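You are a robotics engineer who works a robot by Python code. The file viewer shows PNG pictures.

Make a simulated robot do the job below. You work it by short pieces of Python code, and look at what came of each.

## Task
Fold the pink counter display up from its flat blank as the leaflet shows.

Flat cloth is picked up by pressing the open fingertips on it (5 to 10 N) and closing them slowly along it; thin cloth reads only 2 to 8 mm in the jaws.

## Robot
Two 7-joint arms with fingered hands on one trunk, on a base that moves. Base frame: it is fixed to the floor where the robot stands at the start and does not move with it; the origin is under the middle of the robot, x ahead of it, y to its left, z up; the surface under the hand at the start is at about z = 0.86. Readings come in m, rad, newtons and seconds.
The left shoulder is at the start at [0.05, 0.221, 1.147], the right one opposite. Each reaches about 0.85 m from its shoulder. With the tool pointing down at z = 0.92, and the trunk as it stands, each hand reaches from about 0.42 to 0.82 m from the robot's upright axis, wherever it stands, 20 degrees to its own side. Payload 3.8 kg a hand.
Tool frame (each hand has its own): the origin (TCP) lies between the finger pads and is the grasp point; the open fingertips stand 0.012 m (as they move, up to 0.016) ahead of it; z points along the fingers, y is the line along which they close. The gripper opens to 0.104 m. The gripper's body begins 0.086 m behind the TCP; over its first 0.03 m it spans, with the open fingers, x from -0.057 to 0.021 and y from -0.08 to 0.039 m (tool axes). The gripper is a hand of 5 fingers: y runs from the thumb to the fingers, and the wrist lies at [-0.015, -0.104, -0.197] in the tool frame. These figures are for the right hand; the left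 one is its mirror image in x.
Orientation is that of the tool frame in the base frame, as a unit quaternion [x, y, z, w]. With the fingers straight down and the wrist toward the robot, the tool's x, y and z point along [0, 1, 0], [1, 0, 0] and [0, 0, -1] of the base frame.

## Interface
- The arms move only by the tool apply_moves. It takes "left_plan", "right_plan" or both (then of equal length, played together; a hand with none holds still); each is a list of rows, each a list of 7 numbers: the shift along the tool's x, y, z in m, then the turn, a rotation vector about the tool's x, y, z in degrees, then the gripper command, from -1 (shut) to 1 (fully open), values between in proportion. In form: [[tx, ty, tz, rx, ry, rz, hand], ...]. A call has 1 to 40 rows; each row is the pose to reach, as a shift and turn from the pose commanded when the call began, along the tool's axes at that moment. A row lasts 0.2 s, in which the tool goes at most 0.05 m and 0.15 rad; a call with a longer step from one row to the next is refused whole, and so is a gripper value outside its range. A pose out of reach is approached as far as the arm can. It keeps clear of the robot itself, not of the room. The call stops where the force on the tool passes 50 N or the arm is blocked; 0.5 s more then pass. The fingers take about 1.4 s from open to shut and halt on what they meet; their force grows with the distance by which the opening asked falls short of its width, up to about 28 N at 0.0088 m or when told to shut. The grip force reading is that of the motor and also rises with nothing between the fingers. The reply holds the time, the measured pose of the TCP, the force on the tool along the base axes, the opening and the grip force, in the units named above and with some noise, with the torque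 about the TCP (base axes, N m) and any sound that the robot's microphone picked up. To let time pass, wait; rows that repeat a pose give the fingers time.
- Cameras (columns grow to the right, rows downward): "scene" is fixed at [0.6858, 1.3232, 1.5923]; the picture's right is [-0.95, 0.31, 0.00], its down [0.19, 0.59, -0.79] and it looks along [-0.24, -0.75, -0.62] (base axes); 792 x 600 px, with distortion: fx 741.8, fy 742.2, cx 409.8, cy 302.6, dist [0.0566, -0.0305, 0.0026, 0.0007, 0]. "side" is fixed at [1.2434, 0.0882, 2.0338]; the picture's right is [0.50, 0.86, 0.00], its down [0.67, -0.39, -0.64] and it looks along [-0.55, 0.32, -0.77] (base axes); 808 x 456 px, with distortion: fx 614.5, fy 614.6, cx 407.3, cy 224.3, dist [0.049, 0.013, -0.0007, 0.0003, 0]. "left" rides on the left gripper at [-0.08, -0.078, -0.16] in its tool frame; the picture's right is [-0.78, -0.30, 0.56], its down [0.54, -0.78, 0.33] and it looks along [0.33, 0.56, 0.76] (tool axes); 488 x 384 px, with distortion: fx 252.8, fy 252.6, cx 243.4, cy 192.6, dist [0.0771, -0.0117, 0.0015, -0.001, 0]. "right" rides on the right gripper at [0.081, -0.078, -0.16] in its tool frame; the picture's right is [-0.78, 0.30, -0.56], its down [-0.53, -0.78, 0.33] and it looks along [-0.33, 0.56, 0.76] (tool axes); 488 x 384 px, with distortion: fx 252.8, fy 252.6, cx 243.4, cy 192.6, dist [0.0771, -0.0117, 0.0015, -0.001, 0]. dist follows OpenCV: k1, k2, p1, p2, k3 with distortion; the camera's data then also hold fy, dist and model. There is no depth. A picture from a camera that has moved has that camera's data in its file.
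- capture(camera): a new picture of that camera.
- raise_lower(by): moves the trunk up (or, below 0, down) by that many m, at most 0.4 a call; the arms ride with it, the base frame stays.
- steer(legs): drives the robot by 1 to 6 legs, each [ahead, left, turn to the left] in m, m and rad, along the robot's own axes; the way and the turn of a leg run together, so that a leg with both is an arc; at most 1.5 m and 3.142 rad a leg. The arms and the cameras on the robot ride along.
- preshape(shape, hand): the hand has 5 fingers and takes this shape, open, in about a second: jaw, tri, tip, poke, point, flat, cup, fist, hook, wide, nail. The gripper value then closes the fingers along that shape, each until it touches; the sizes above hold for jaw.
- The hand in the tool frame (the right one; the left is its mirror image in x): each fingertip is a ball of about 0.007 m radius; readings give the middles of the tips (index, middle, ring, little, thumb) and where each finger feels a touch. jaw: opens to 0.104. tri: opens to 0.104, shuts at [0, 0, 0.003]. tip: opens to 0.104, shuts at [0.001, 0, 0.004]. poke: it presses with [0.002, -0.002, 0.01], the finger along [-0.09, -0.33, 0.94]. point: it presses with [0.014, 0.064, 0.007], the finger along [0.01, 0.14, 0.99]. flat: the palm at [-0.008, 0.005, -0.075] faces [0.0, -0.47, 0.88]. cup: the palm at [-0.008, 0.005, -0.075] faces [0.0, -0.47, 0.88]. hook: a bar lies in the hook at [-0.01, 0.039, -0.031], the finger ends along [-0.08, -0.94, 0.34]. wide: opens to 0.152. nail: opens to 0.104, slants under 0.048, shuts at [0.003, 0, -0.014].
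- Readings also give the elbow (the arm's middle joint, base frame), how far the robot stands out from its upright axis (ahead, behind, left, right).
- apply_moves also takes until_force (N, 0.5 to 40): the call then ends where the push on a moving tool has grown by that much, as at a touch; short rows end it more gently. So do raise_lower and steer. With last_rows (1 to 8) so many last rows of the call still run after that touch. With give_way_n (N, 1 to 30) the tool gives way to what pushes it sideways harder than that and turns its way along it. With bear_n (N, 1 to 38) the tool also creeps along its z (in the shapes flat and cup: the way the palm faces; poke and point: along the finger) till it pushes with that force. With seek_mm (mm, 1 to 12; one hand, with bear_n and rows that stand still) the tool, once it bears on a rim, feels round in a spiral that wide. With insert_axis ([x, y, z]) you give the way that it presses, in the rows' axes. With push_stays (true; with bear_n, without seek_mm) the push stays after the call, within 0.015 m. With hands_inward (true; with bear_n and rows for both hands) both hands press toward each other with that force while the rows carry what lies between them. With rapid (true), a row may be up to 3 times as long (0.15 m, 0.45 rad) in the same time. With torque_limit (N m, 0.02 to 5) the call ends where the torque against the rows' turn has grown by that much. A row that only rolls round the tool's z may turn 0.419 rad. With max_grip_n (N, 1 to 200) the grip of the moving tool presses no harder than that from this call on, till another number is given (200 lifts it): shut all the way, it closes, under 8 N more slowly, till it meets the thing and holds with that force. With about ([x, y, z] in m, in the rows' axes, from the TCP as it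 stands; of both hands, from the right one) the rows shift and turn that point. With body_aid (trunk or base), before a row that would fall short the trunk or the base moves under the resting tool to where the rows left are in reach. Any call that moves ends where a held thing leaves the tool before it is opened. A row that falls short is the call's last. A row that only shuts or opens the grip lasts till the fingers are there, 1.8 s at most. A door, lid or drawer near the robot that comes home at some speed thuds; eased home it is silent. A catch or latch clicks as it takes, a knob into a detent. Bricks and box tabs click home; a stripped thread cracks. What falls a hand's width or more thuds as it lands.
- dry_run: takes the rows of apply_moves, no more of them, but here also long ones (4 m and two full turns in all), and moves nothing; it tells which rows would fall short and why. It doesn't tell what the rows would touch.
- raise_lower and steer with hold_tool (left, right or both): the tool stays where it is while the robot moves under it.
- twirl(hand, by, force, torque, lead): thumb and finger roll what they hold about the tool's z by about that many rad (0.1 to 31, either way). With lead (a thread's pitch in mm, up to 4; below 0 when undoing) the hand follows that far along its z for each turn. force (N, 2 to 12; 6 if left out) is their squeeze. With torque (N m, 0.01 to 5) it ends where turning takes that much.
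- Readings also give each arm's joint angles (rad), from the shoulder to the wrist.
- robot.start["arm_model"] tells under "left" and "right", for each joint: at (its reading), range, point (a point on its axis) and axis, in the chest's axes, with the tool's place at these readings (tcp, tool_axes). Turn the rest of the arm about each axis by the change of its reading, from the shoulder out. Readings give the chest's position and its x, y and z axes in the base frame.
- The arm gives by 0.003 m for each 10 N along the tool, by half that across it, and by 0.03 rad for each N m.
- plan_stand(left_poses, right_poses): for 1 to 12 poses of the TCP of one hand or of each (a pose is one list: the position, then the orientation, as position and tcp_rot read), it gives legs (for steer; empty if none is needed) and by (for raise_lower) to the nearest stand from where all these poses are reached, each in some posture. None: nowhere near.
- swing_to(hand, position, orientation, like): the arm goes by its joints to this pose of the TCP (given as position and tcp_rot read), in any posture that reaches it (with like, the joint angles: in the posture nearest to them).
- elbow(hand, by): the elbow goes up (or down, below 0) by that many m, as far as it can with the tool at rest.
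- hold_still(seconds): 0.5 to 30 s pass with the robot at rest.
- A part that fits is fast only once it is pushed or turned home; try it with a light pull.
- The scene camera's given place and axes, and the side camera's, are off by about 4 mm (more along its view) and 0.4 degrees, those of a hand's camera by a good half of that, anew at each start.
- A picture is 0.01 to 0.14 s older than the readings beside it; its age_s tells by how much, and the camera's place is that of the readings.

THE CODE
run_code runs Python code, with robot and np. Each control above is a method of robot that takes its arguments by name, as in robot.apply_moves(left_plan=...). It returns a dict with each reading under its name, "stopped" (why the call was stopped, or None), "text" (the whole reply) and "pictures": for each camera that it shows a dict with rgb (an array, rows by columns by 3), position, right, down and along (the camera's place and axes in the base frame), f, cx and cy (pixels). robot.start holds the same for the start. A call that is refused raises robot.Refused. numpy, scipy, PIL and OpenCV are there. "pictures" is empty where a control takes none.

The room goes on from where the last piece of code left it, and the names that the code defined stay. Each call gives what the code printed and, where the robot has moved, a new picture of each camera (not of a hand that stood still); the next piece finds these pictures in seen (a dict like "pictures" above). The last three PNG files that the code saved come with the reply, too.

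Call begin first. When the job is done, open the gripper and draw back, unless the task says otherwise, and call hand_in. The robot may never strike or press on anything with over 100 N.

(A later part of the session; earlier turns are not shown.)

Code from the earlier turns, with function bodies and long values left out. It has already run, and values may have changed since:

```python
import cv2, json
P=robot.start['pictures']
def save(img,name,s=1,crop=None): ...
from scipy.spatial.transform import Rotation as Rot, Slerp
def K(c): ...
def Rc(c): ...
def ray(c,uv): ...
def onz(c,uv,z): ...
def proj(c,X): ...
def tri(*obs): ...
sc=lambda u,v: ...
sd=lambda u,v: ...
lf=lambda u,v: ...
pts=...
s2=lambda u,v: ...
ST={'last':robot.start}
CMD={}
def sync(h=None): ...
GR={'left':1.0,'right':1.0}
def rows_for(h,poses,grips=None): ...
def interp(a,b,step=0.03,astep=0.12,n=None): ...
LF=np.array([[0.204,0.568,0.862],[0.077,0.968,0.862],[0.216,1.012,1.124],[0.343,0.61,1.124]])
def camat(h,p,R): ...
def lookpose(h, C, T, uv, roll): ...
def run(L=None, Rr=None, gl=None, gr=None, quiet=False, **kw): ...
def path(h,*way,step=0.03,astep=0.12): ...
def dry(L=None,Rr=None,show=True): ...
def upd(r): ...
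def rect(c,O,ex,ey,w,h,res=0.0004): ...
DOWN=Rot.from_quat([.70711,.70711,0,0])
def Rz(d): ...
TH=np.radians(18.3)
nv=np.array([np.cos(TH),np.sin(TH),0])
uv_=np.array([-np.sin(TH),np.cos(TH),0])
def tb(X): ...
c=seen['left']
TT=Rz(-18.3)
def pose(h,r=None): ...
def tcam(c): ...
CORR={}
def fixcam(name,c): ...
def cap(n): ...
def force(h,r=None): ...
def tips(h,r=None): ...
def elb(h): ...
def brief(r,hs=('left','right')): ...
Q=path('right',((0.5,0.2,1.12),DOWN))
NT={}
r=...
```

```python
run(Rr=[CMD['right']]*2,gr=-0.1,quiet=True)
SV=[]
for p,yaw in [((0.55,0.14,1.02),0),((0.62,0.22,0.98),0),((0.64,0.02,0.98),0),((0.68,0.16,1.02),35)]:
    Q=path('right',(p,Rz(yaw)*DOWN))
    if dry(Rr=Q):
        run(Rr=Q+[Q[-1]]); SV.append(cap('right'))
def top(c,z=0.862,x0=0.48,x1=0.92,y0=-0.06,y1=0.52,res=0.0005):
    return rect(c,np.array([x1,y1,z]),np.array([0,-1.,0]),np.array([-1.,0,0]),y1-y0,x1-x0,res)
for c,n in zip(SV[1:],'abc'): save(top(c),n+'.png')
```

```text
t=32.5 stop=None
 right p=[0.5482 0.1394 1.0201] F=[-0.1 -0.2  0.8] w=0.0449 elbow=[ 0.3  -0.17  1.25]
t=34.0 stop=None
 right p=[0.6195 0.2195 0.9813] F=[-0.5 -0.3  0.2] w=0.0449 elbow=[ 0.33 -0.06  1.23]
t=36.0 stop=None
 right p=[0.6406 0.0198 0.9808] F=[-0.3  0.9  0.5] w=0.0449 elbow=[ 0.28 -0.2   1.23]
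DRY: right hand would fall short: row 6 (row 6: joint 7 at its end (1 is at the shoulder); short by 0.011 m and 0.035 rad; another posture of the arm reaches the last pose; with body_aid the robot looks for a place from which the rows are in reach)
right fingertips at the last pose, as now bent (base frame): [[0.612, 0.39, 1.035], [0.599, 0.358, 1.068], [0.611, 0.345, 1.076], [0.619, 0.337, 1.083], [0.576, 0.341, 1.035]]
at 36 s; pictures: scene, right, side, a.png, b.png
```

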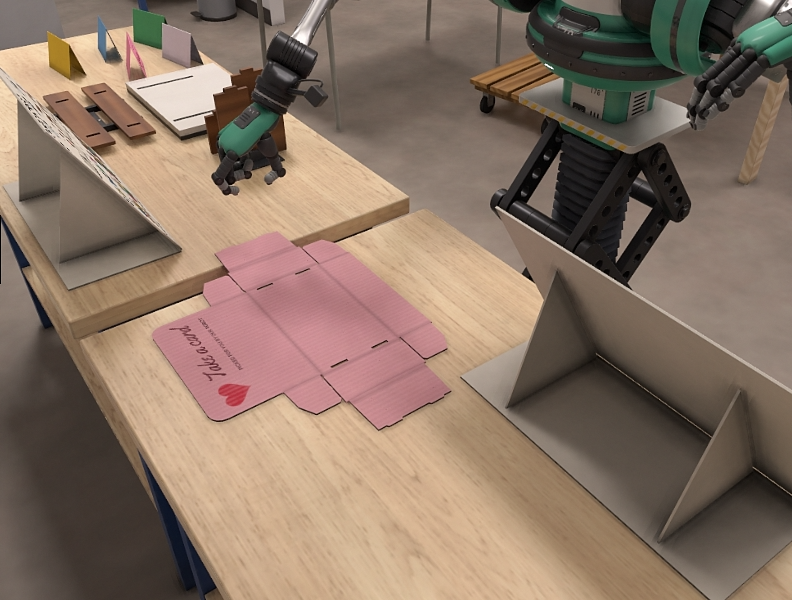

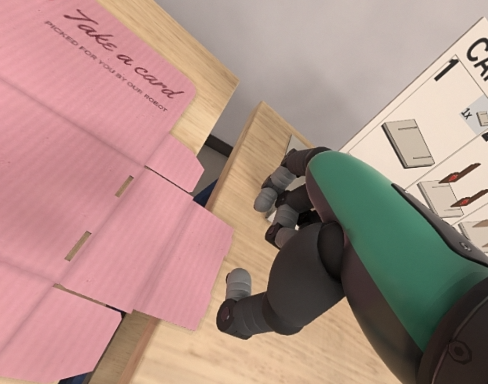

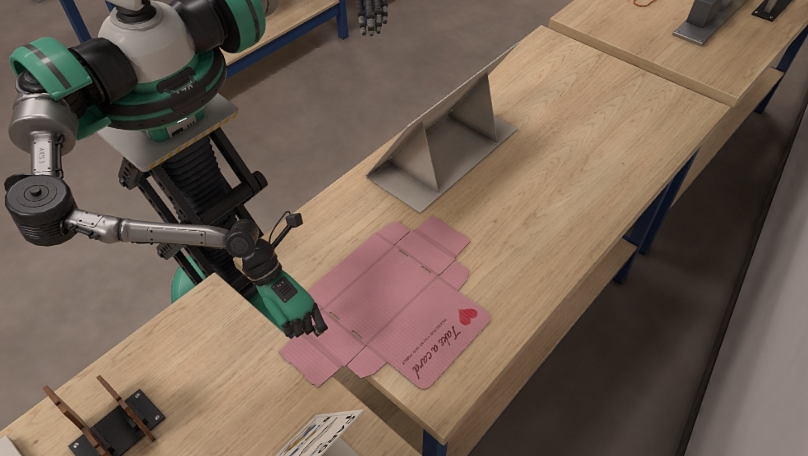

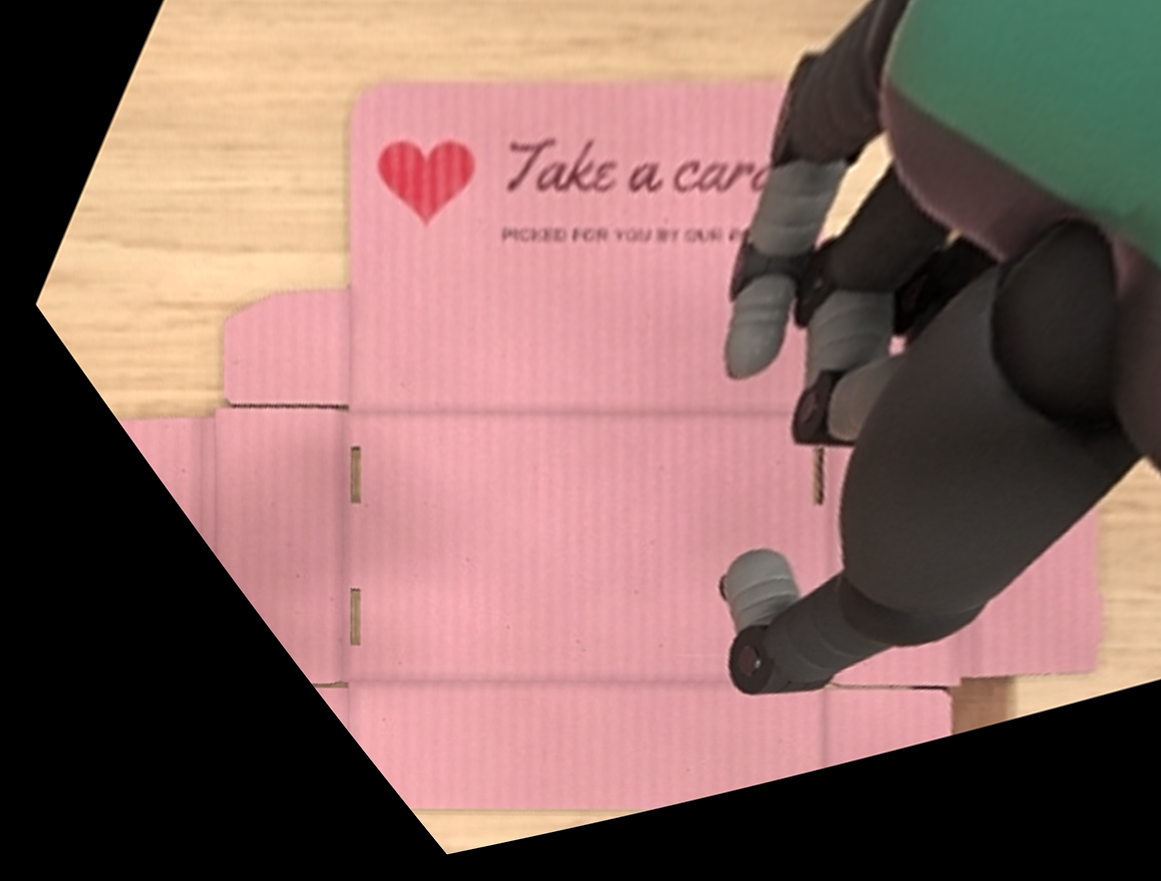

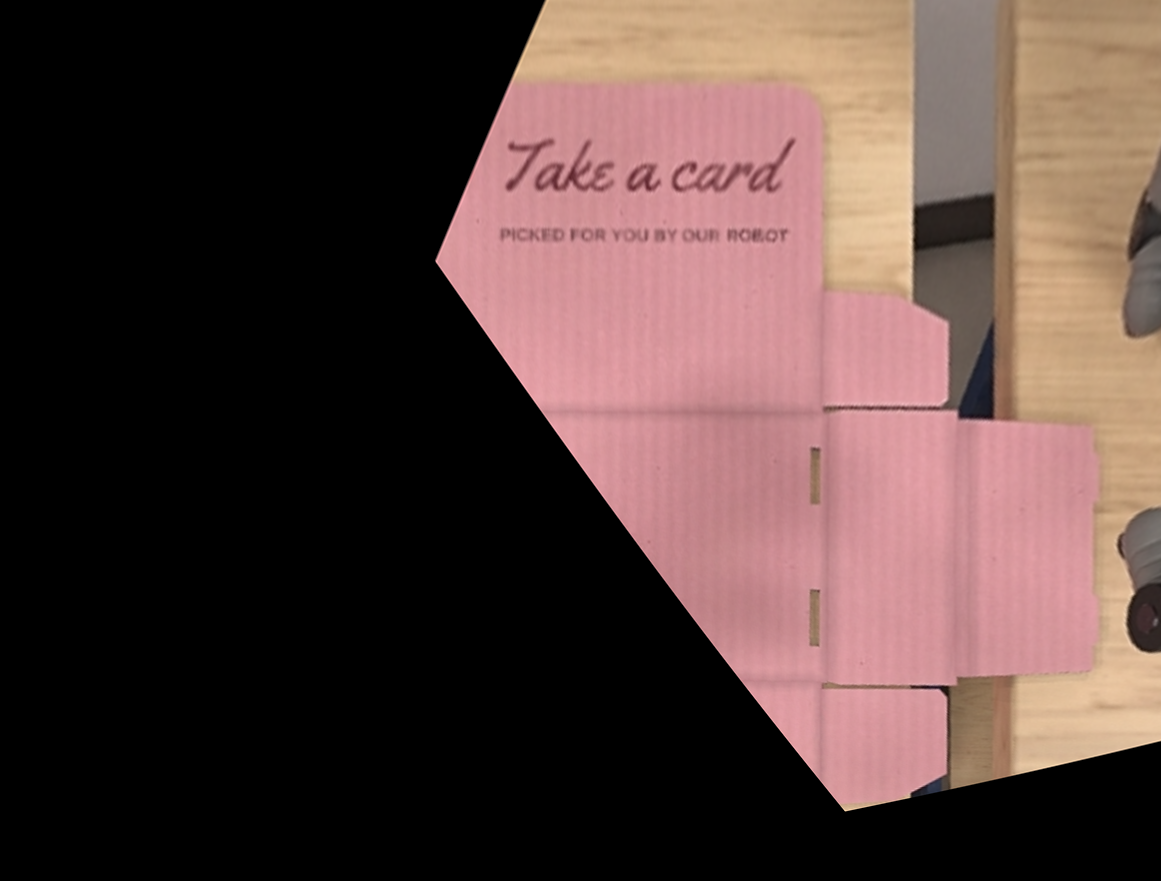

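```python
AM=robot.start['arm_model']
from scipy.optimize import least_squares
def chest():
    r=ST['last']; return TT.apply(np.array(r['chest position'])),TT.as_matrix()@np.array(r['chest axes']).T
def fk(h,q,ch=None):
    m=AM[h]; cp,cR=ch or chest()
    R=np.eye(3);t=np.zeros(3);js=[]
    for i in range(7):
        a=np.array(m['axis'][i]);a=a/np.linalg.norm(a);p=np.array(m['point'][i])
        js.append(cp+cR@(R@p+t))
        Ri=Rot.from_rotvec(a*(q[i]-m['at'][i])).as_matrix()
        t=R@(p-Ri@p)+t;R=R@Ri
    return cp+cR@(R@np.array(m['tcp'])+t),Rot.from_matrix(cR@R@np.array(m['tool_axes']).T),np.array(js)
for h in ('left','right'):
    q=ST['last'][h+'_joint angles'];p,R,js=fk(h,q);print(h,q,p-pose(h)[0],np.degrees((R.inv()*pose(h)[1]).magnitude()),js[3]-elb(h))
run(Rr=path('right',((0.6,0.22,1.02),DOWN)))
ims=[];ims2=[];SH={}
for s,g in (('point',1),('poke',1),('tip',0),('jaw',0),('hook',1)):
    r=upd(robot.preshape(shape=s,hand='right')); GR['right']=1
    if g!=1: r=run(Rr=[CMD['right']]*2,gr=g,quiet=True)
    print(s,r['right_fingertips']); c=cap('scene');c2=cap('side'); SH[s]=(c,c2,cap('right'),pose('right'),np.array(r['right_fingertips']))
    u,v=proj(c,pose('right')[0])[0].astype(int); ims.append(c['rgb'][max(v-140,0):v+30,u-60:u+80])
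    u,v=proj(c2,pose('right')[0])[0].astype(int); ims2.append(c2['rgb'][v-90:v+50,u-80:u+60])
save(np.vstack([np.hstack(ims),np.hstack(ims2)]),'a.png',2.7)
```

```text
left [-0.813, 1.115, 1.649, 2.11, 2.032, -1.768, -0.412] [ 0.0003 -0.0002 -0.0003] 0.08852435911835628 [ 0.0019 -0.0027 -0.0035]
right [1.55, 0.67, -1.679, 1.421, -2.117, 0.979, -2.192] [-0.001   0.0017  0.0008] 0.13673028181350566 [-0.     -0.0002  0.0008]
t=37.8 stop=None
 right p=[0.5988 0.2218 1.0201] F=[ 0.1 -0.1 -0.3] w=0.0449 elbow=[ 0.33 -0.08  1.24]
point [[0.0141, 0.0667, -0.002], [-0.0098, -0.0072, -0.0515], [-0.0248, -0.0097, -0.0582], [-0.0361, -0.0097, -0.0608], [0.0192, 0.0336, -0.028]]
poke [[0.0026, 0.0003, 0.0029], [-0.0092, -0.004, -0.0413], [-0.0252, -0.0072, -0.052], [-0.0389, -0.0087, -0.0544], [0.014, 0.0004, -0.0376]]
tip [[-0.0003, 0.0333, 0.0038], [-0.0086, -0.0041, -0.0469], [-0.0244, -0.0071, -0.056], [-0.036, -0.0082, -0.0614], [0.0001, -0.0337, 0.0028]]
jaw [[0.0061, 0.0334, 0.0039], [-0.0111, 0.0334, 0.0035], [-0.028, 0.0329, -0.0008], [-0.0423, 0.0364, -0.012], [0.0005, -0.0327, 0.0028]]
hook [[0.0088, 0.0345, -0.0151], [-0.0096, 0.0404, -0.0077], [-0.0277, 0.0334, -0.0154], [-0.0469, 0.0244, -0.0291], [0.0486, 0.0486, -0.0418]]
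at 48 s; pictures: scene, right, side, a.png
```

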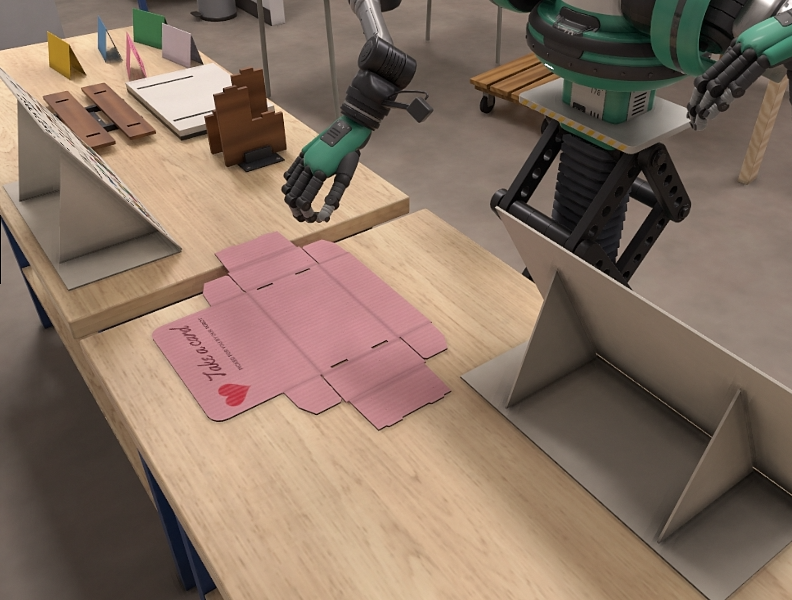

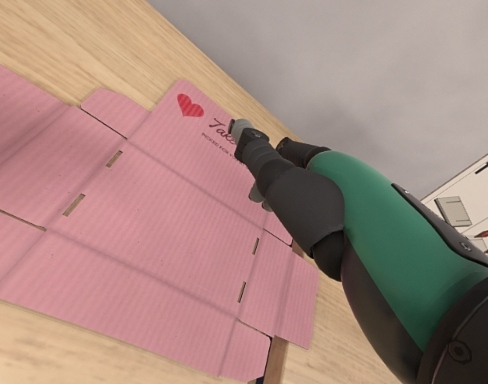

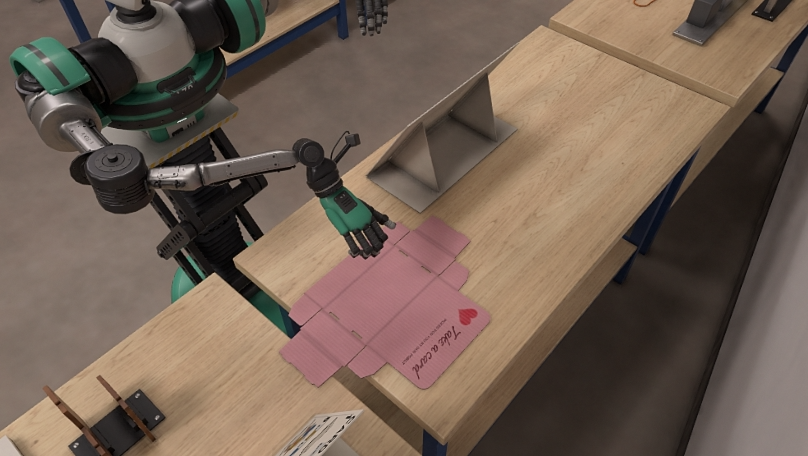

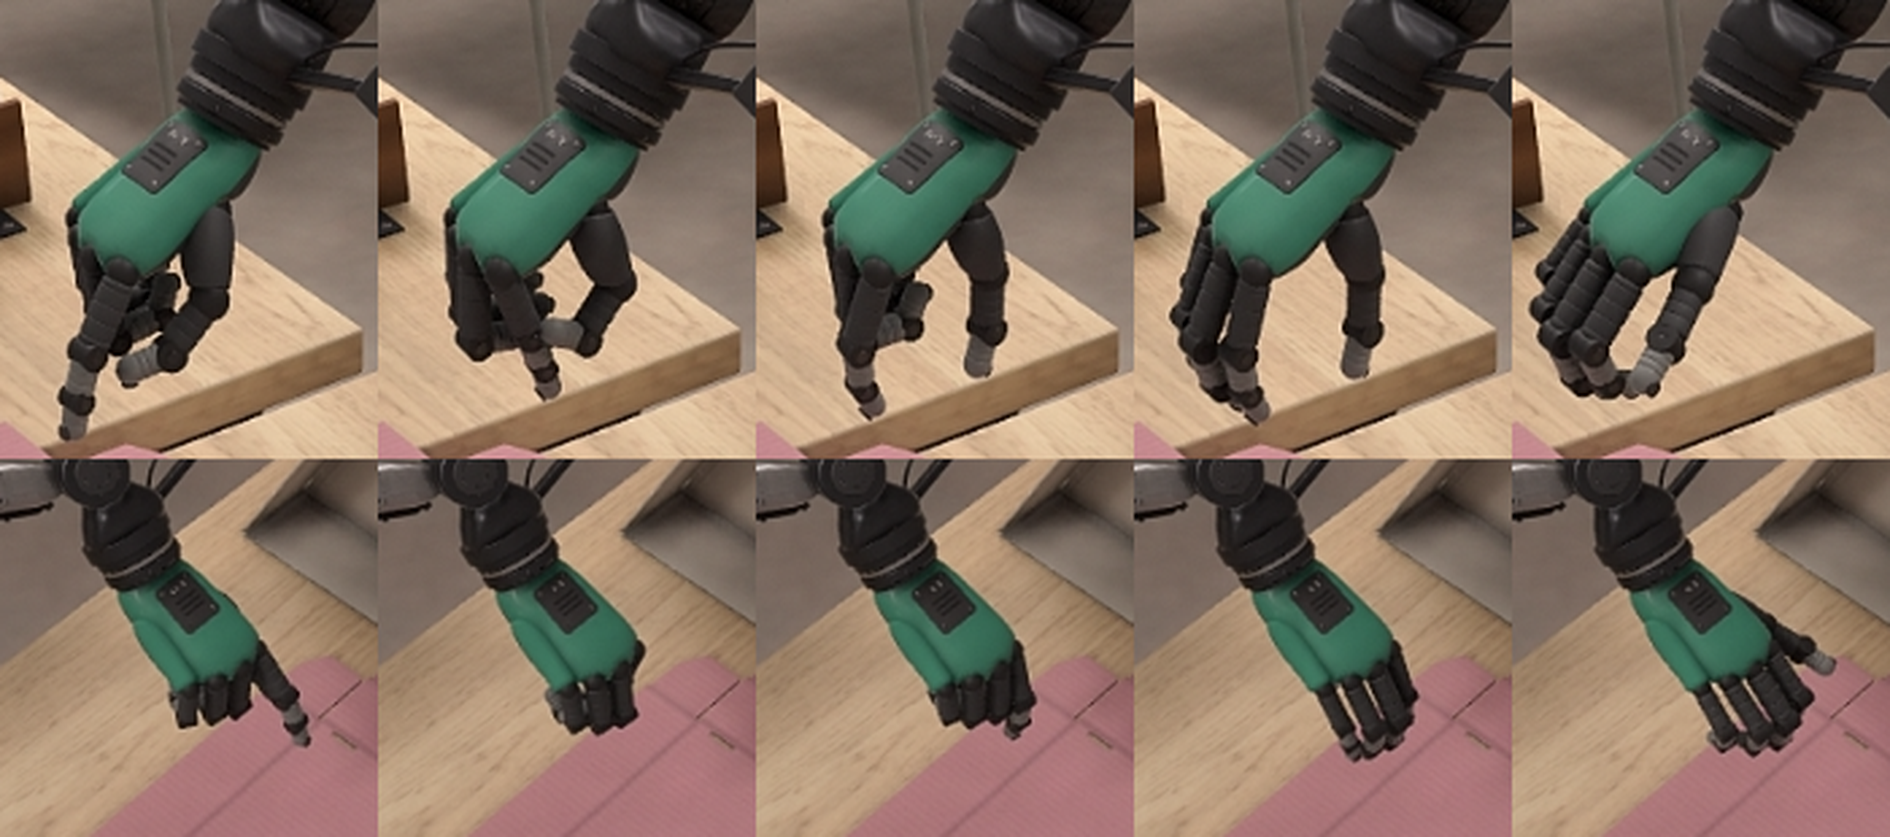

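```python
def shape(h,s):
    c=CMD[h]; r=robot.preshape(shape=s,hand=h); ST['last']={**ST['last'],**r}; GR[h]=1.0; return r
def go(h,*way,step=0.03,astep=0.12,g=None,check=True,hold=0,**kw):
    Q=path(h,*way,step=step,astep=astep); Q+=[Q[-1]]*hold
    a={'L':Q,'gl':g} if h=='left' else {'Rr':Q,'gr':g}
    if check and not dry(**{k:v for k,v in a.items() if k in('L','Rr')}): raise RuntimeError('not in reach')
    return run(**a,**kw)
def still(t=0.6):
    r=robot.hold_still(seconds=t); ST['last']={**ST['last'],**r}; return r
def down_touch(h,d=0.02,f=3,**kw):
    p,R=CMD[h]; return go(h,(p+[0,0,-d],R),step=0.002,until_force=f,check=False,**kw)
shape('right','poke')
for xy in [(0.47,0.2),(0.62,0.2)]:
    go('right',((*xy,0.90),DOWN),((*xy,0.882),DOWN),quiet=True)
    r=down_touch('right',0.02,3); r=still(1.0); print(r['text'] if xy[0]<0.5 else '');print(brief(r,['right']),tips('right')[0])
    sync('right')
    go('right',((*xy,0.90),DOWN),quiet=True)
```

```text
t=53.7 stop=stopped in row 9 (right hand): the force on the tool changed by as much as was asked; the commanded pose now lies on the row's line, as far along as the tool got
 right p=[0.4716 0.1982 0.8706] F=[ 0.3  0.5 -0.5] w=0.0001 elbow=[ 0.31 -0.12  1.18]
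clock: 54.7
left_position: [0.0547, 0.6524, 1.2217]
left_tcp_rot: [0.827, 0.563, 0.001, 0.0]
left_wrist_force: [-0.7, -0.4, -1.1]
left_mean force: [0.04, -0.08, 0.23]
left_torque: [-0.02, 0.05, 0.0]
left_grip_width: 0.1039
left_gripper_force: 0.1
left_shape: jaw
left_fingertips: [[-0.0062, 0.0581, 0.0027], [0.0108, 0.0581, 0.0038], [0.0276, 0.0594, 0.0004], [0.043, 0.0568, -0.0192], [-0.0002, -0.0585, 0.0017]]
left_joint angles: [-0.813, 1.115, 1.649, 2.11, 2.032, -1.768, -0.412]
left_elbow: [-0.2611, 0.6306, 1.1902]
right_position: [0.3842, 0.3371, 0.8718]
right_tcp_rot: [0.585, 0.811, 0.002, 0.001]
right_wrist_force: [-0.5, -1.0, 1.1]
right_mean force: [-0.02, 0.0, 0.28]
right_torque: [0.05, -0.01, -0.01]
right_grip_width: 0.0001
right_gripper_force: 0.0
right_shape: poke
right_fingertips: [[0.0026, 0.0, 0.0025], [-0.009, -0.0039, -0.0472], [-0.0248, -0.0069, -0.0547], [-0.0373, -0.0092, -0.0609], [0.0058, -0.0027, -0.0397]]
right_touch: [[0.0048, 0.004, 0.0116], -, -, -, -]
right_joint angles: [1.396, 0.379, -1.871, 1.77, -2.548, 1.255, -1.445]
right_elbow: [0.3297, -0.0184, 1.1806]
trunk travel left (down, up): [-0.324, 0.132]
robot x, y, heading: [-0.0476, 0.174, 0.323]
stands out: [0.503, 0.342, 0.551, 0.369]
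chest position: [-0.0636, 0.1705, 1.2532]
chest axes: [[0.9471, 0.3175, -0.0478], [-0.3179, 0.9481, -0.0001], [0.0453, 0.0153, 0.9989]]
t=54.7 stop=None
 right p=[0.4706 0.1994 0.8718] F=[-0.8 -0.8  1.1] w=0.0001 elbow=[ 0.31 -0.12  1.18]
  | left_mean force: [0.04, -0.08, 0.23]
  | right_mean force: [-0.02, 0.0, 0.28]
  | right_touch: [[0.0048, 0.004, 0.0116], -, -, -, -] [0.4706 0.202  0.8693]
t=58.9 stop=stopped in row 6 (right hand): the force on the tool changed by as much as was asked; the commanded pose now lies on the row's line, as far along as the tool got
 right p=[0.6212 0.2002 0.8736] F=[ 0.5 -0.2  0.4] w=0.0001 elbow=[ 0.32 -0.05  1.18]

t=59.9 stop=None
 right p=[0.621 0.2   0.874] F=[-0.   0.2 -1.7] w=0.0001 elbow=[ 0.32 -0.05  1.18]
  | left_mean force: [-0.14, -0.17, -0.17]
  | right_mean force: [-0.15, 0.06, 0.34] [0.6194 0.2023 0.8723]
at 61 s; pictures: scene, right, side
```

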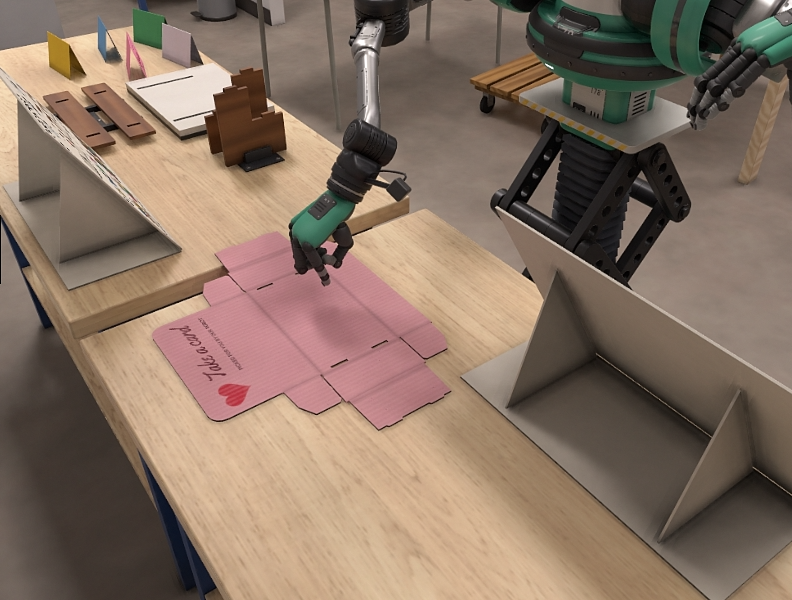

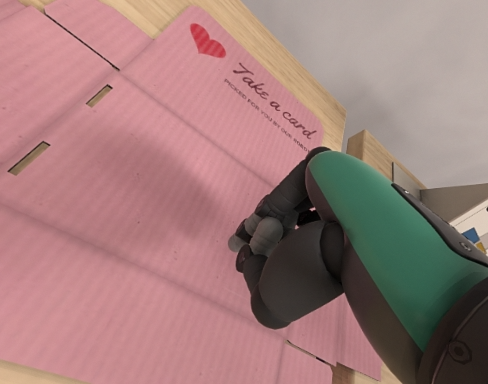

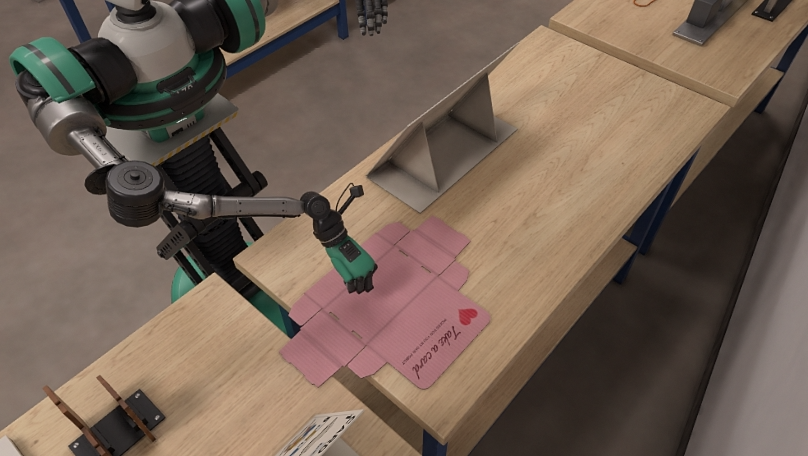

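```python
ZT=0.860;ZB=0.8625
c0={k:tcam(P[k]) for k in ('scene','side')}
ref=[top(c,ZB) for c in SV]
def gray(im): 
    g=cv2.cvtColor(im,cv2.COLOR_RGB2GRAY).astype(np.float32); return cv2.GaussianBlur(g,(0,0),2)-cv2.GaussianBlur(g,(0,0),14)
feat={1:[(427,180),(560,170),(680,175),(352,475),(352,617),(240,400),(365,100),(350,292),(350,682)],2:[(745,175),(815,476),(815,618),(945,408),(950,686),(805,100),(825,292),(1090,440),(1090,660)]}
for name in ('scene','side'):
    im=top(c0[name],ZB); G=gray(im); X=[];U=[]
    for i,fl in feat.items():
        Rf=gray(ref[i])
        for (u,v) in fl:
            w=30;s=24
            m=cv2.matchTemplate(G[v-w-s:v+w+s,u-w-s:u+w+s],Rf[v-w:v+w,u-w:u+w],cv2.TM_CCOEFF_NORMED)
            _,mx,_,loc=cv2.minMaxLoc(m); du,dv=loc[0]-s,loc[1]-s
            if mx>0.6:
                X.append([0.92-v*.0005,0.52-u*.0005,ZB]);U.append(proj(c0[name],[0.92-(v+dv)*.0005,0.52-(u+du)*.0005,ZB])[0])
            print(name,(u,v),du,dv,round(mx,2),end='; ')
    X=np.array(X);U=np.array(U)
    def res(x):
        CORR[name]=(x[:3],x[3:]); c=fixcam(name,P[name])
        return np.r_[((proj(c,X)-U)/0.5).ravel(),x[:3]/0.005,x[3:]/0.004]
    s=least_squares(res,np.zeros(6),loss='soft_l1');e=res(s.x);print('\n',s.x,np.abs(e[:-6]).mean()*0.5)
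save(top(fixcam('scene',P['scene']),ZB),'a.png');save(top(fixcam('side',P['side']),ZB),'b.png')
```

```text
scene (427, 180) -5 5 0.99; scene (560, 170) -5 5 0.98; scene (680, 175) -6 5 0.96; scene (352, 475) -3 4 0.91; scene (352, 617) -2 3 0.91; scene (240, 400) 14 4 0.8; scene (365, 100) -3 -1 0.58; scene (350, 292) -7 -1 0.62; scene (350, 682) -7 2 0.32; scene (745, 175) -4 4 0.97; scene (815, 476) -2 5 0.9; scene (815, 618) -2 3 0.92; scene (945, 408) -5 3 0.9; scene (950, 686) -2 2 0.87; scene (805, 100) -14 -1 0.56; scene (825, 292) -6 6 0.63; scene (1090, 440) -13 6 0.71; scene (1090, 660) -11 -3 0.74; 
 [ 0.0009  0.0014 -0.0028  0.0004 -0.0009 -0.0055] 0.6177884874642852
side (427, 180) -10 -6 0.98; side (560, 170) -11 -6 0.98; side (680, 175) -12 -6 0.97; side (352, 475) -11 -7 0.93; side (352, 617) -12 -8 0.92; side (240, 400) -9 -6 0.86; side (365, 100) -9 -12 0.74; side (350, 292) -9 -11 0.77; side (350, 682) -11 -9 0.37; side (745, 175) -11 -7 0.98; side (815, 476) -13 -7 0.84; side (815, 618) -12 -9 0.84; side (945, 408) -12 -8 0.82; side (950, 686) -9 -11 0.87; side (805, 100) -12 -14 0.56; side (825, 292) -12 -8 0.76; side (1090, 440) -13 -7 0.81; side (1090, 660) -12 -15 0.74; 
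 [ 0.0005  0.0034 -0.0018 -0.0016 -0.     -0.0045] 0.28154385129907844
at 61 s; pictures: a.png, b.png
```

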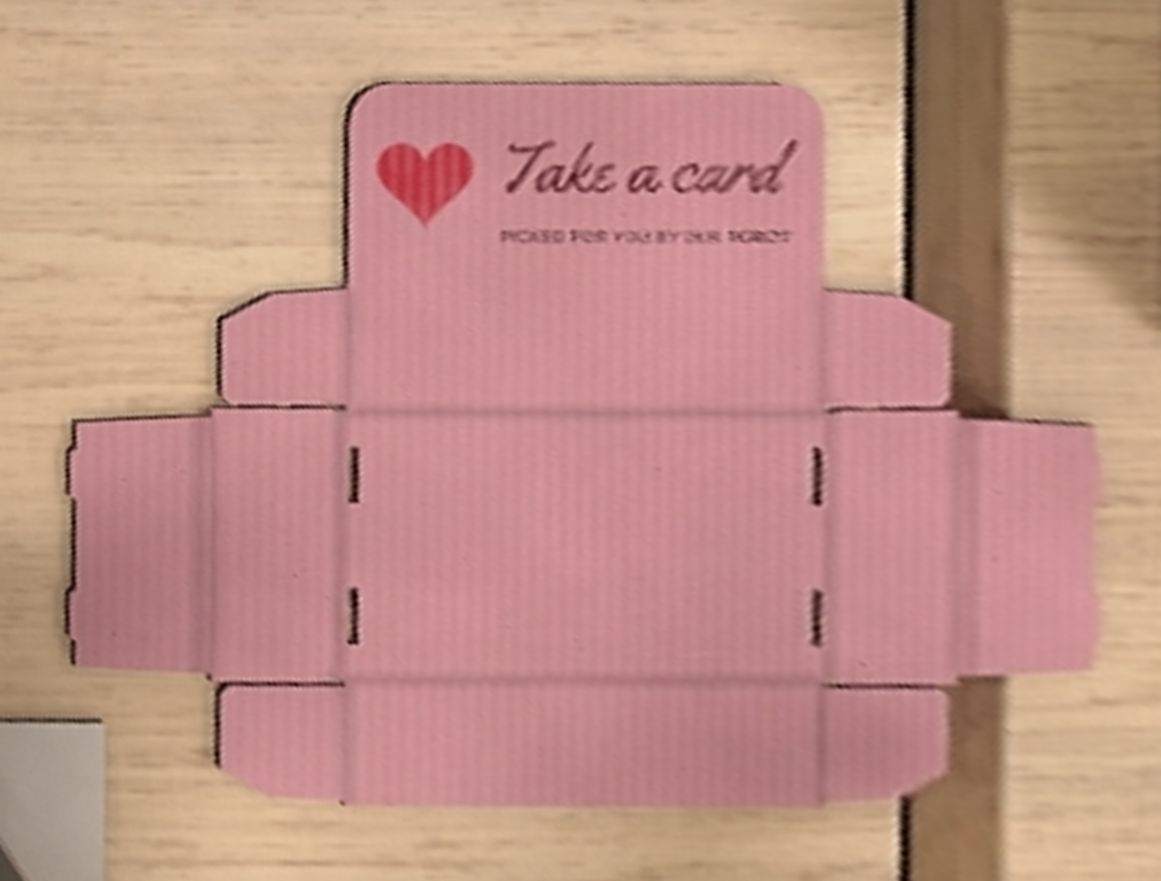

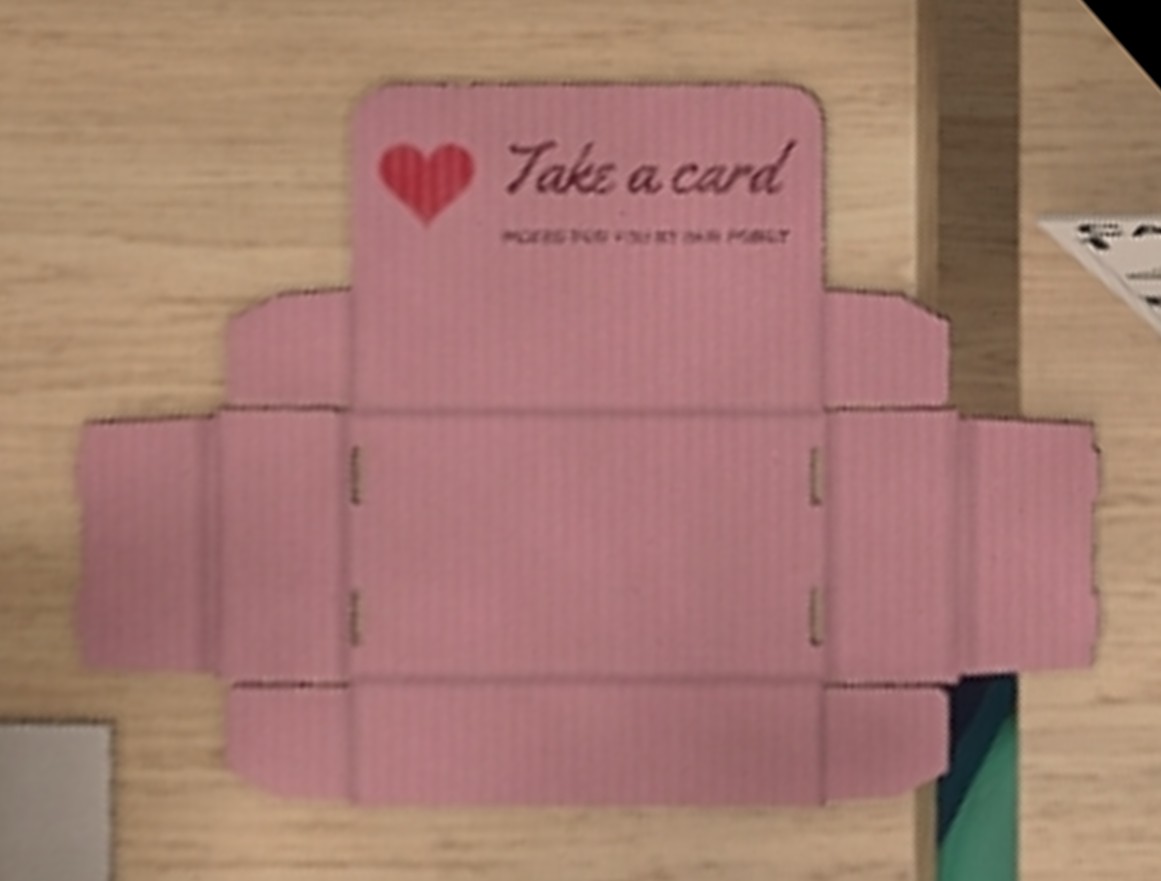

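```python
def Ry(d): return Rot.from_euler('y',d,degrees=True)
def Rx(d): return Rot.from_euler('x',d,degrees=True)
# ---- box model (inner/top surface), local x to the back, y to the left
HD,HW,HE=0.0675,0.1203,0.118
BOX=dict(x=0.6465,y=0.2272,yaw=0,z=ZB,F=0,B=0,FL=0,FR=0,BL=0,BR=0,L=0,R=0,Ls=0,Rs=0,Li=0,Ri=0,pitch=0,roll=0)
def panels(b):
    out={}
    out['base']=np.array([[-HD,-HW,0],[-HD,HW,0],[HD,HW,0],[HD,-HW,0]])
    for nm,sx,H in (('F',-1,0.0615),('B',1,0.164)):
        a=np.radians(b[nm]);e=np.array([sx*np.cos(a),0,np.sin(a)]);n=np.array([-sx*np.sin(a),0,np.cos(a)]);o=np.array([sx*HD,0,0]);ey=np.array([0,1.,0])
        pl=[(0,-HE),(0,HE),(H,HE),(H,-HE)] if nm=='F' else [(0,-HE),(0,HE),(H-.015,HE),(H-.004,HE-.005),(H,HE-.016),(H,-HE+.016),(H-.004,-HE+.005),(H-.015,-HE)]
        out[nm]=np.array([o+e*s+ey*t for s,t in pl])
        for k,sy in (('L',1),('R',-1)):
            c=np.radians(b[nm+k]);d=ey*sy*np.cos(c)+n*np.sin(c)
            out[nm+k]=np.array([o+ey*sy*HE+e*s+d*t for s,t in [(0.003,0),(0.003,0.058),(0.008,0.063),(0.045,0.063),(0.0575,0.039),(0.0605,0)]])
    for k,sy in (('L',1),('R',-1)):
        o=np.array([0,sy*HW,0]);ex=np.array([1.,0,0]);a=0
        for nm,pl in ((k,[(0,-.0685),(0,.0685),(.065,.0685),(.065,-.0685)]),(k+'s',[(0,-.0645),(0,.0645),(.0075,.0645),(.0075,-.0645)]),
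                      (k+'i',[(0,-.0645),(0,.0645),(.0605,.061),(.0605,.048),(.0635,.046),(.0635,.025),(.0605,.023),(.0605,-.023),(.0635,-.025),(.0635,-.046),(.0605,-.048),(.0605,-.061)])):
            a+=np.radians(b[nm]);e=np.array([0,sy*np.cos(a),np.sin(a)])
            out[nm]=np.array([o+e*s+ex*t for s,t in pl]);o=o+e*pl[2][0]
    R=Rz(b['yaw'])*Ry(b['pitch'])*Rx(b['roll'])
    return {k:R.apply(v)+[b['x'],b['y'],b['z']] for k,v in out.items()}
def view(c,ctr=None,half=0.27,size=800,b=None,marks=None):
    ctr=np.array([BOX['x']+0.02,BOX['y'],0.9]) if ctr is None else np.array(ctr)
    u,v=proj(c,ctr)[0];hp=half*c['f']/((ctr-c['position'])@c['along']);s=size/(2*hp)
    M=np.array([[s,0,size/2-s*u],[0,s,size*0.4-s*v]])
    im=cv2.warpAffine(np.asarray(c['rgb']).astype(np.uint8),M,(size,int(size*.8)),flags=cv2.INTER_CUBIC)
    if b: 
        for k,pl in panels(b).items():
            q=proj(c,pl)@M[:,:2].T+M[:,2]; cv2.polylines(im,[(q*16).astype(np.int32)],True,(0,255,255),1,cv2.LINE_AA,4)
    if marks is not None:
        for q in proj(c,marks)@M[:,:2].T+M[:,2]: cv2.circle(im,tuple(int(x) for x in q),3,(255,255,0),-1)
    VM[id(c)]=M
    return im
VM={}
def look(b=None,name='a.png',**kw):
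    global CS,CD
    CS,CD=cap('scene'),cap('side'); save(np.hstack([view(CS,b=b,**kw),view(CD,b=b,**kw)]),name)
# ---- obstacles
def quad(a,b,c,d,n=25):
    a,b,c,d=map(np.array,(a,b,c,d));s=np.linspace(0,1,n)
    return np.array([(a*(1-i)+b*i)*(1-j)+(d*(1-i)+c*i)*j for i in s for j in s])
OBS={'leaflet':np.vstack([quad((.368,.468,.86),(.368,.89,.86),(.516,.89,1.124),(.516,.468,1.124),40),quad((.37,.55,.86),(.56,.55,.86),(.49,.55,1.07),(.49,.55,1.07),12)]),
     'leaflet2':quad((.748,-.066,.86),(.748,-.49,.86),(.9,-.49,1.124),(.9,-.066,1.124),40),
     'holder':np.vstack([quad((x0,y,.86),(x1,y,.86),(x1,y,1.04),(x0,y,1.04),12) for x0,x1,y in ((.42,.57,-.28),(.42,.57,-.33))])}
def segd(Pn,a,b):
    d=b-a;t=np.clip((Pn-a)@d/(d@d+1e-12),0,1);return np.linalg.norm(Pn-a-t[:,None]*d,axis=1).min()
def caps(h,p,R,el):
    m=1 if h=='right' else -1
    T=lambda x,y,z:p+R.apply([m*x,y,z])
    w=T(-.015,-.104,-.197)
    return [('elbow',el,el,.07),('fore',el,w,.035),('wrist',w,T(-.015,-.05,-.143),.042),('cam',T(.081,-.078,-.16),T(.085,-.09,-.175),.025),('palm',T(-.03,-.03,-.12),T(-.035,.02,-.075),.025),('palm2',T(0,-.03,-.12),T(0,.02,-.075),.025)]
def clear(h,p=None,R=None,el=None):
    if p is None: p,R=pose(h)
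    el=elb(h) if el is None else el
    return min((round(segd(Pn,a,b)-r,3),k,nm) for k,Pn in OBS.items() for nm,a,b,r in caps(h,p,R,el))
def ik(h,p,R,q0=None,w=0.02):
    q0=np.array(ST['last'][h+'_joint angles'] if q0 is None else q0);rg=np.array(AM[h]['range']);ch=chest()
    def f(q):
        a,b,_=fk(h,q,ch);return np.r_[(a-p)*10,(R.inv()*b).as_rotvec()*2,(q-q0)*w]
    s=least_squares(f,np.clip(q0,rg[:,0]+1e-3,rg[:,1]-1e-3),bounds=(rg[:,0],rg[:,1]))
    a,b,js=fk(h,s.x,ch);return s.x,np.linalg.norm(a-p)+0.2*(R.inv()*b).magnitude(),js[3]
print(tb(tri((P['scene'],(263,68)),(P['side'],(98,376)))[0]))
go('right',((0.46,0.15,0.90),DOWN),quiet=True)
shape('right','nail')
for g,tilt in ((-0.05,0),(-0.05,8),(0.1,8)):
    R=Ry(-tilt)*DOWN
    go('right',((0.46,0.15,0.885),R),g=g,hold=3,quiet=True)
    go('right',((0.46,0.15,0.87),R),quiet=True)
    r=down_touch('right',0.02,3,quiet=True)
    p=CMD['right'][0];go('right',(p-[0,0,0.001],R),hold=3,quiet=True,check=False)
    print(g,tilt,brief(ST['last'],['right']),ST['last']['right_fingertips'],R.apply([0,1,0]))
look(BOX)
```

```text
[ 0.4621 -0.2937  1.0383]
-0.05 0 t=68.6 stop=None
 right p=[0.4593 0.1504 0.8551] F=[-0.4 -0.6  3.5] w=0.0496 elbow=[ 0.29 -0.16  1.18]
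  | left_mean force: [-0.06, -0.13, 0.25]
  | right_mean force: [-0.22, -0.33, 3.33]
  | right_touch: [[0.004, 0.0296, -0.0061], -, -, -, [-0.0034, -0.0269, -0.0051]] [[0.0007, 0.0322, -0.0127], [-0.0092, -0.0035, -0.0471], [-0.0249, -0.0066, -0.0553], [-0.037, -0.0081, -0.0602], [0.0009, -0.0318, -0.0135]] [1. 0. 0.]
-0.05 8 t=73.4 stop=None
 right p=[0.4592 0.1508 0.859 ] F=[-0.2 -0.3  1.2] w=0.0492 elbow=[ 0.29 -0.16  1.17]
  | left_mean force: [-0.13, 0.16, -0.04]
  | right_mean force: [-0.29, -0.28, 1.06]
  | right_touch: [-, -, -, -, [-0.0028, -0.0348, -0.0059]] [[0.0007, 0.0322, -0.0127], [-0.0092, -0.0035, -0.0471], [-0.0249, -0.0066, -0.0553], [-0.037, -0.0081, -0.0602], [0.0007, -0.0323, -0.0137]] [0.9903 0.     0.1392]
0.1 8 t=77.3 stop=None
 right p=[0.4601 0.1491 0.8662] F=[ 0.1 -0.6  2.2] w=0.0565 elbow=[ 0.29 -0.16  1.18]
  | left_mean force: [0.01, -0.06, -0.17]
  | right_mean force: [-0.21, -0.49, 2.35]
  | right_touch: [-, -, -, -, [-0.004, -0.0342, 0.0005]] [[-0.0005, 0.0357, -0.0074], [-0.0092, -0.0035, -0.0471], [-0.0249, -0.0066, -0.0553], [-0.037, -0.0081, -0.0602], [0.0004, -0.0359, -0.0082]] [0.9903 0.     0.1392]
at 77 s; pictures: scene, right, side, a.png
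```

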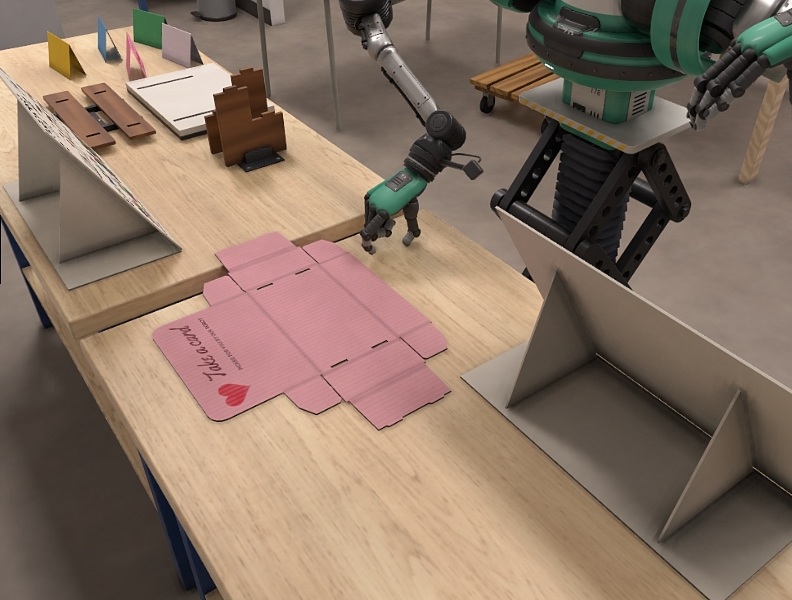

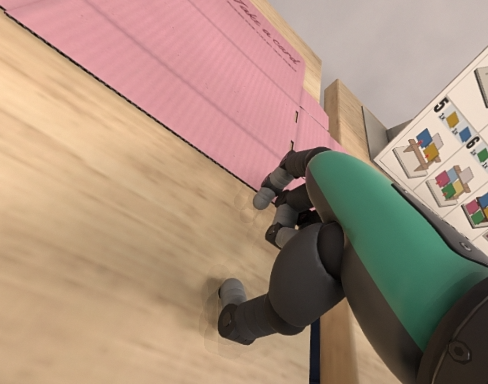

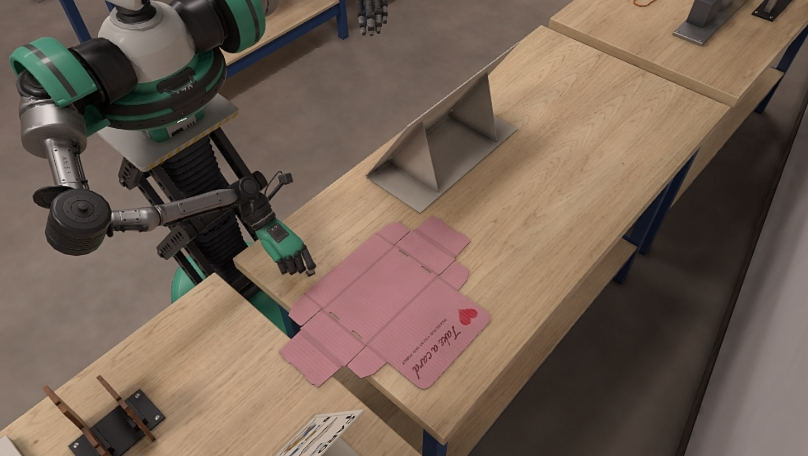

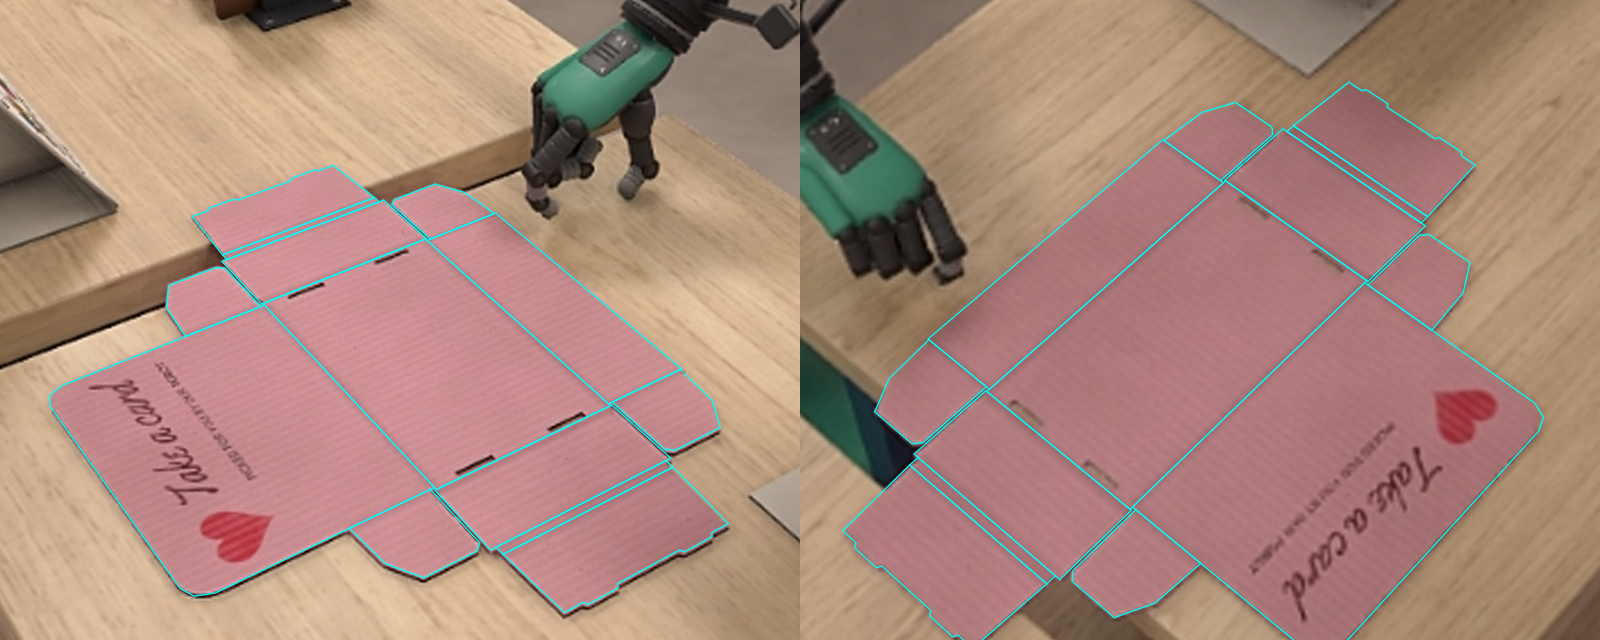

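```python
OBS['holder']=np.vstack([quad((.42,y,.86),(.57,y,.86),(.57,y,1.04),(.42,y,1.04),12) for y in (-.29,-.34)])
go('right',((0.46,0.15,0.90),CMD['right'][1]),((0.48,0.10,0.93),Rz(15)*DOWN),quiet=True)
shape('left','poke')
RL=Rz(-45)*DOWN
def predict(h,Q,every=3):
    q=None;worst=(9,);em=0
    for p,R in Q[::every]+[Q[-1]]:
        q,e,el=ik(h,p,R,q);worst=min(worst,clear(h,p,R,el));em=max(em,e)
    return q.round(2),round(em,4),el.round(2),worst
Q=path('left',((0.38,0.42,1.2),Rz(-35)*DOWN),((0.55,0.31,1.12),Rz(-35)*DOWN),((0.68,0.28,1.0),RL))
print(predict('left',Q)); print(dry(L=Q))
```

```text
(array([-1.15,  2.57,  0.83,  1.39,  2.19, -0.35, -0.31]), np.float64(0.0846), array([0.28, 0.54, 1.33]), (np.float64(0.087), 'leaflet', 'fore'))
DRY: left hand would fall short: row 20, 21, 22 (row 20: joint 1, 2 at its end (1 is at the shoulder); short by 0.022 m and 0.017 rad; another posture of the arm reaches the last pose; with body_aid the robot looks for a place from which the rows are in reach)
left fingertips at the last pose, as now bent (base frame): [[0.563, 0.475, 0.995], [0.56, 0.489, 1.046], [0.563, 0.505, 1.05], [0.568, 0.518, 1.056], [0.554, 0.47, 1.036]]
False
at 80 s; pictures: scene, right, left, side
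```

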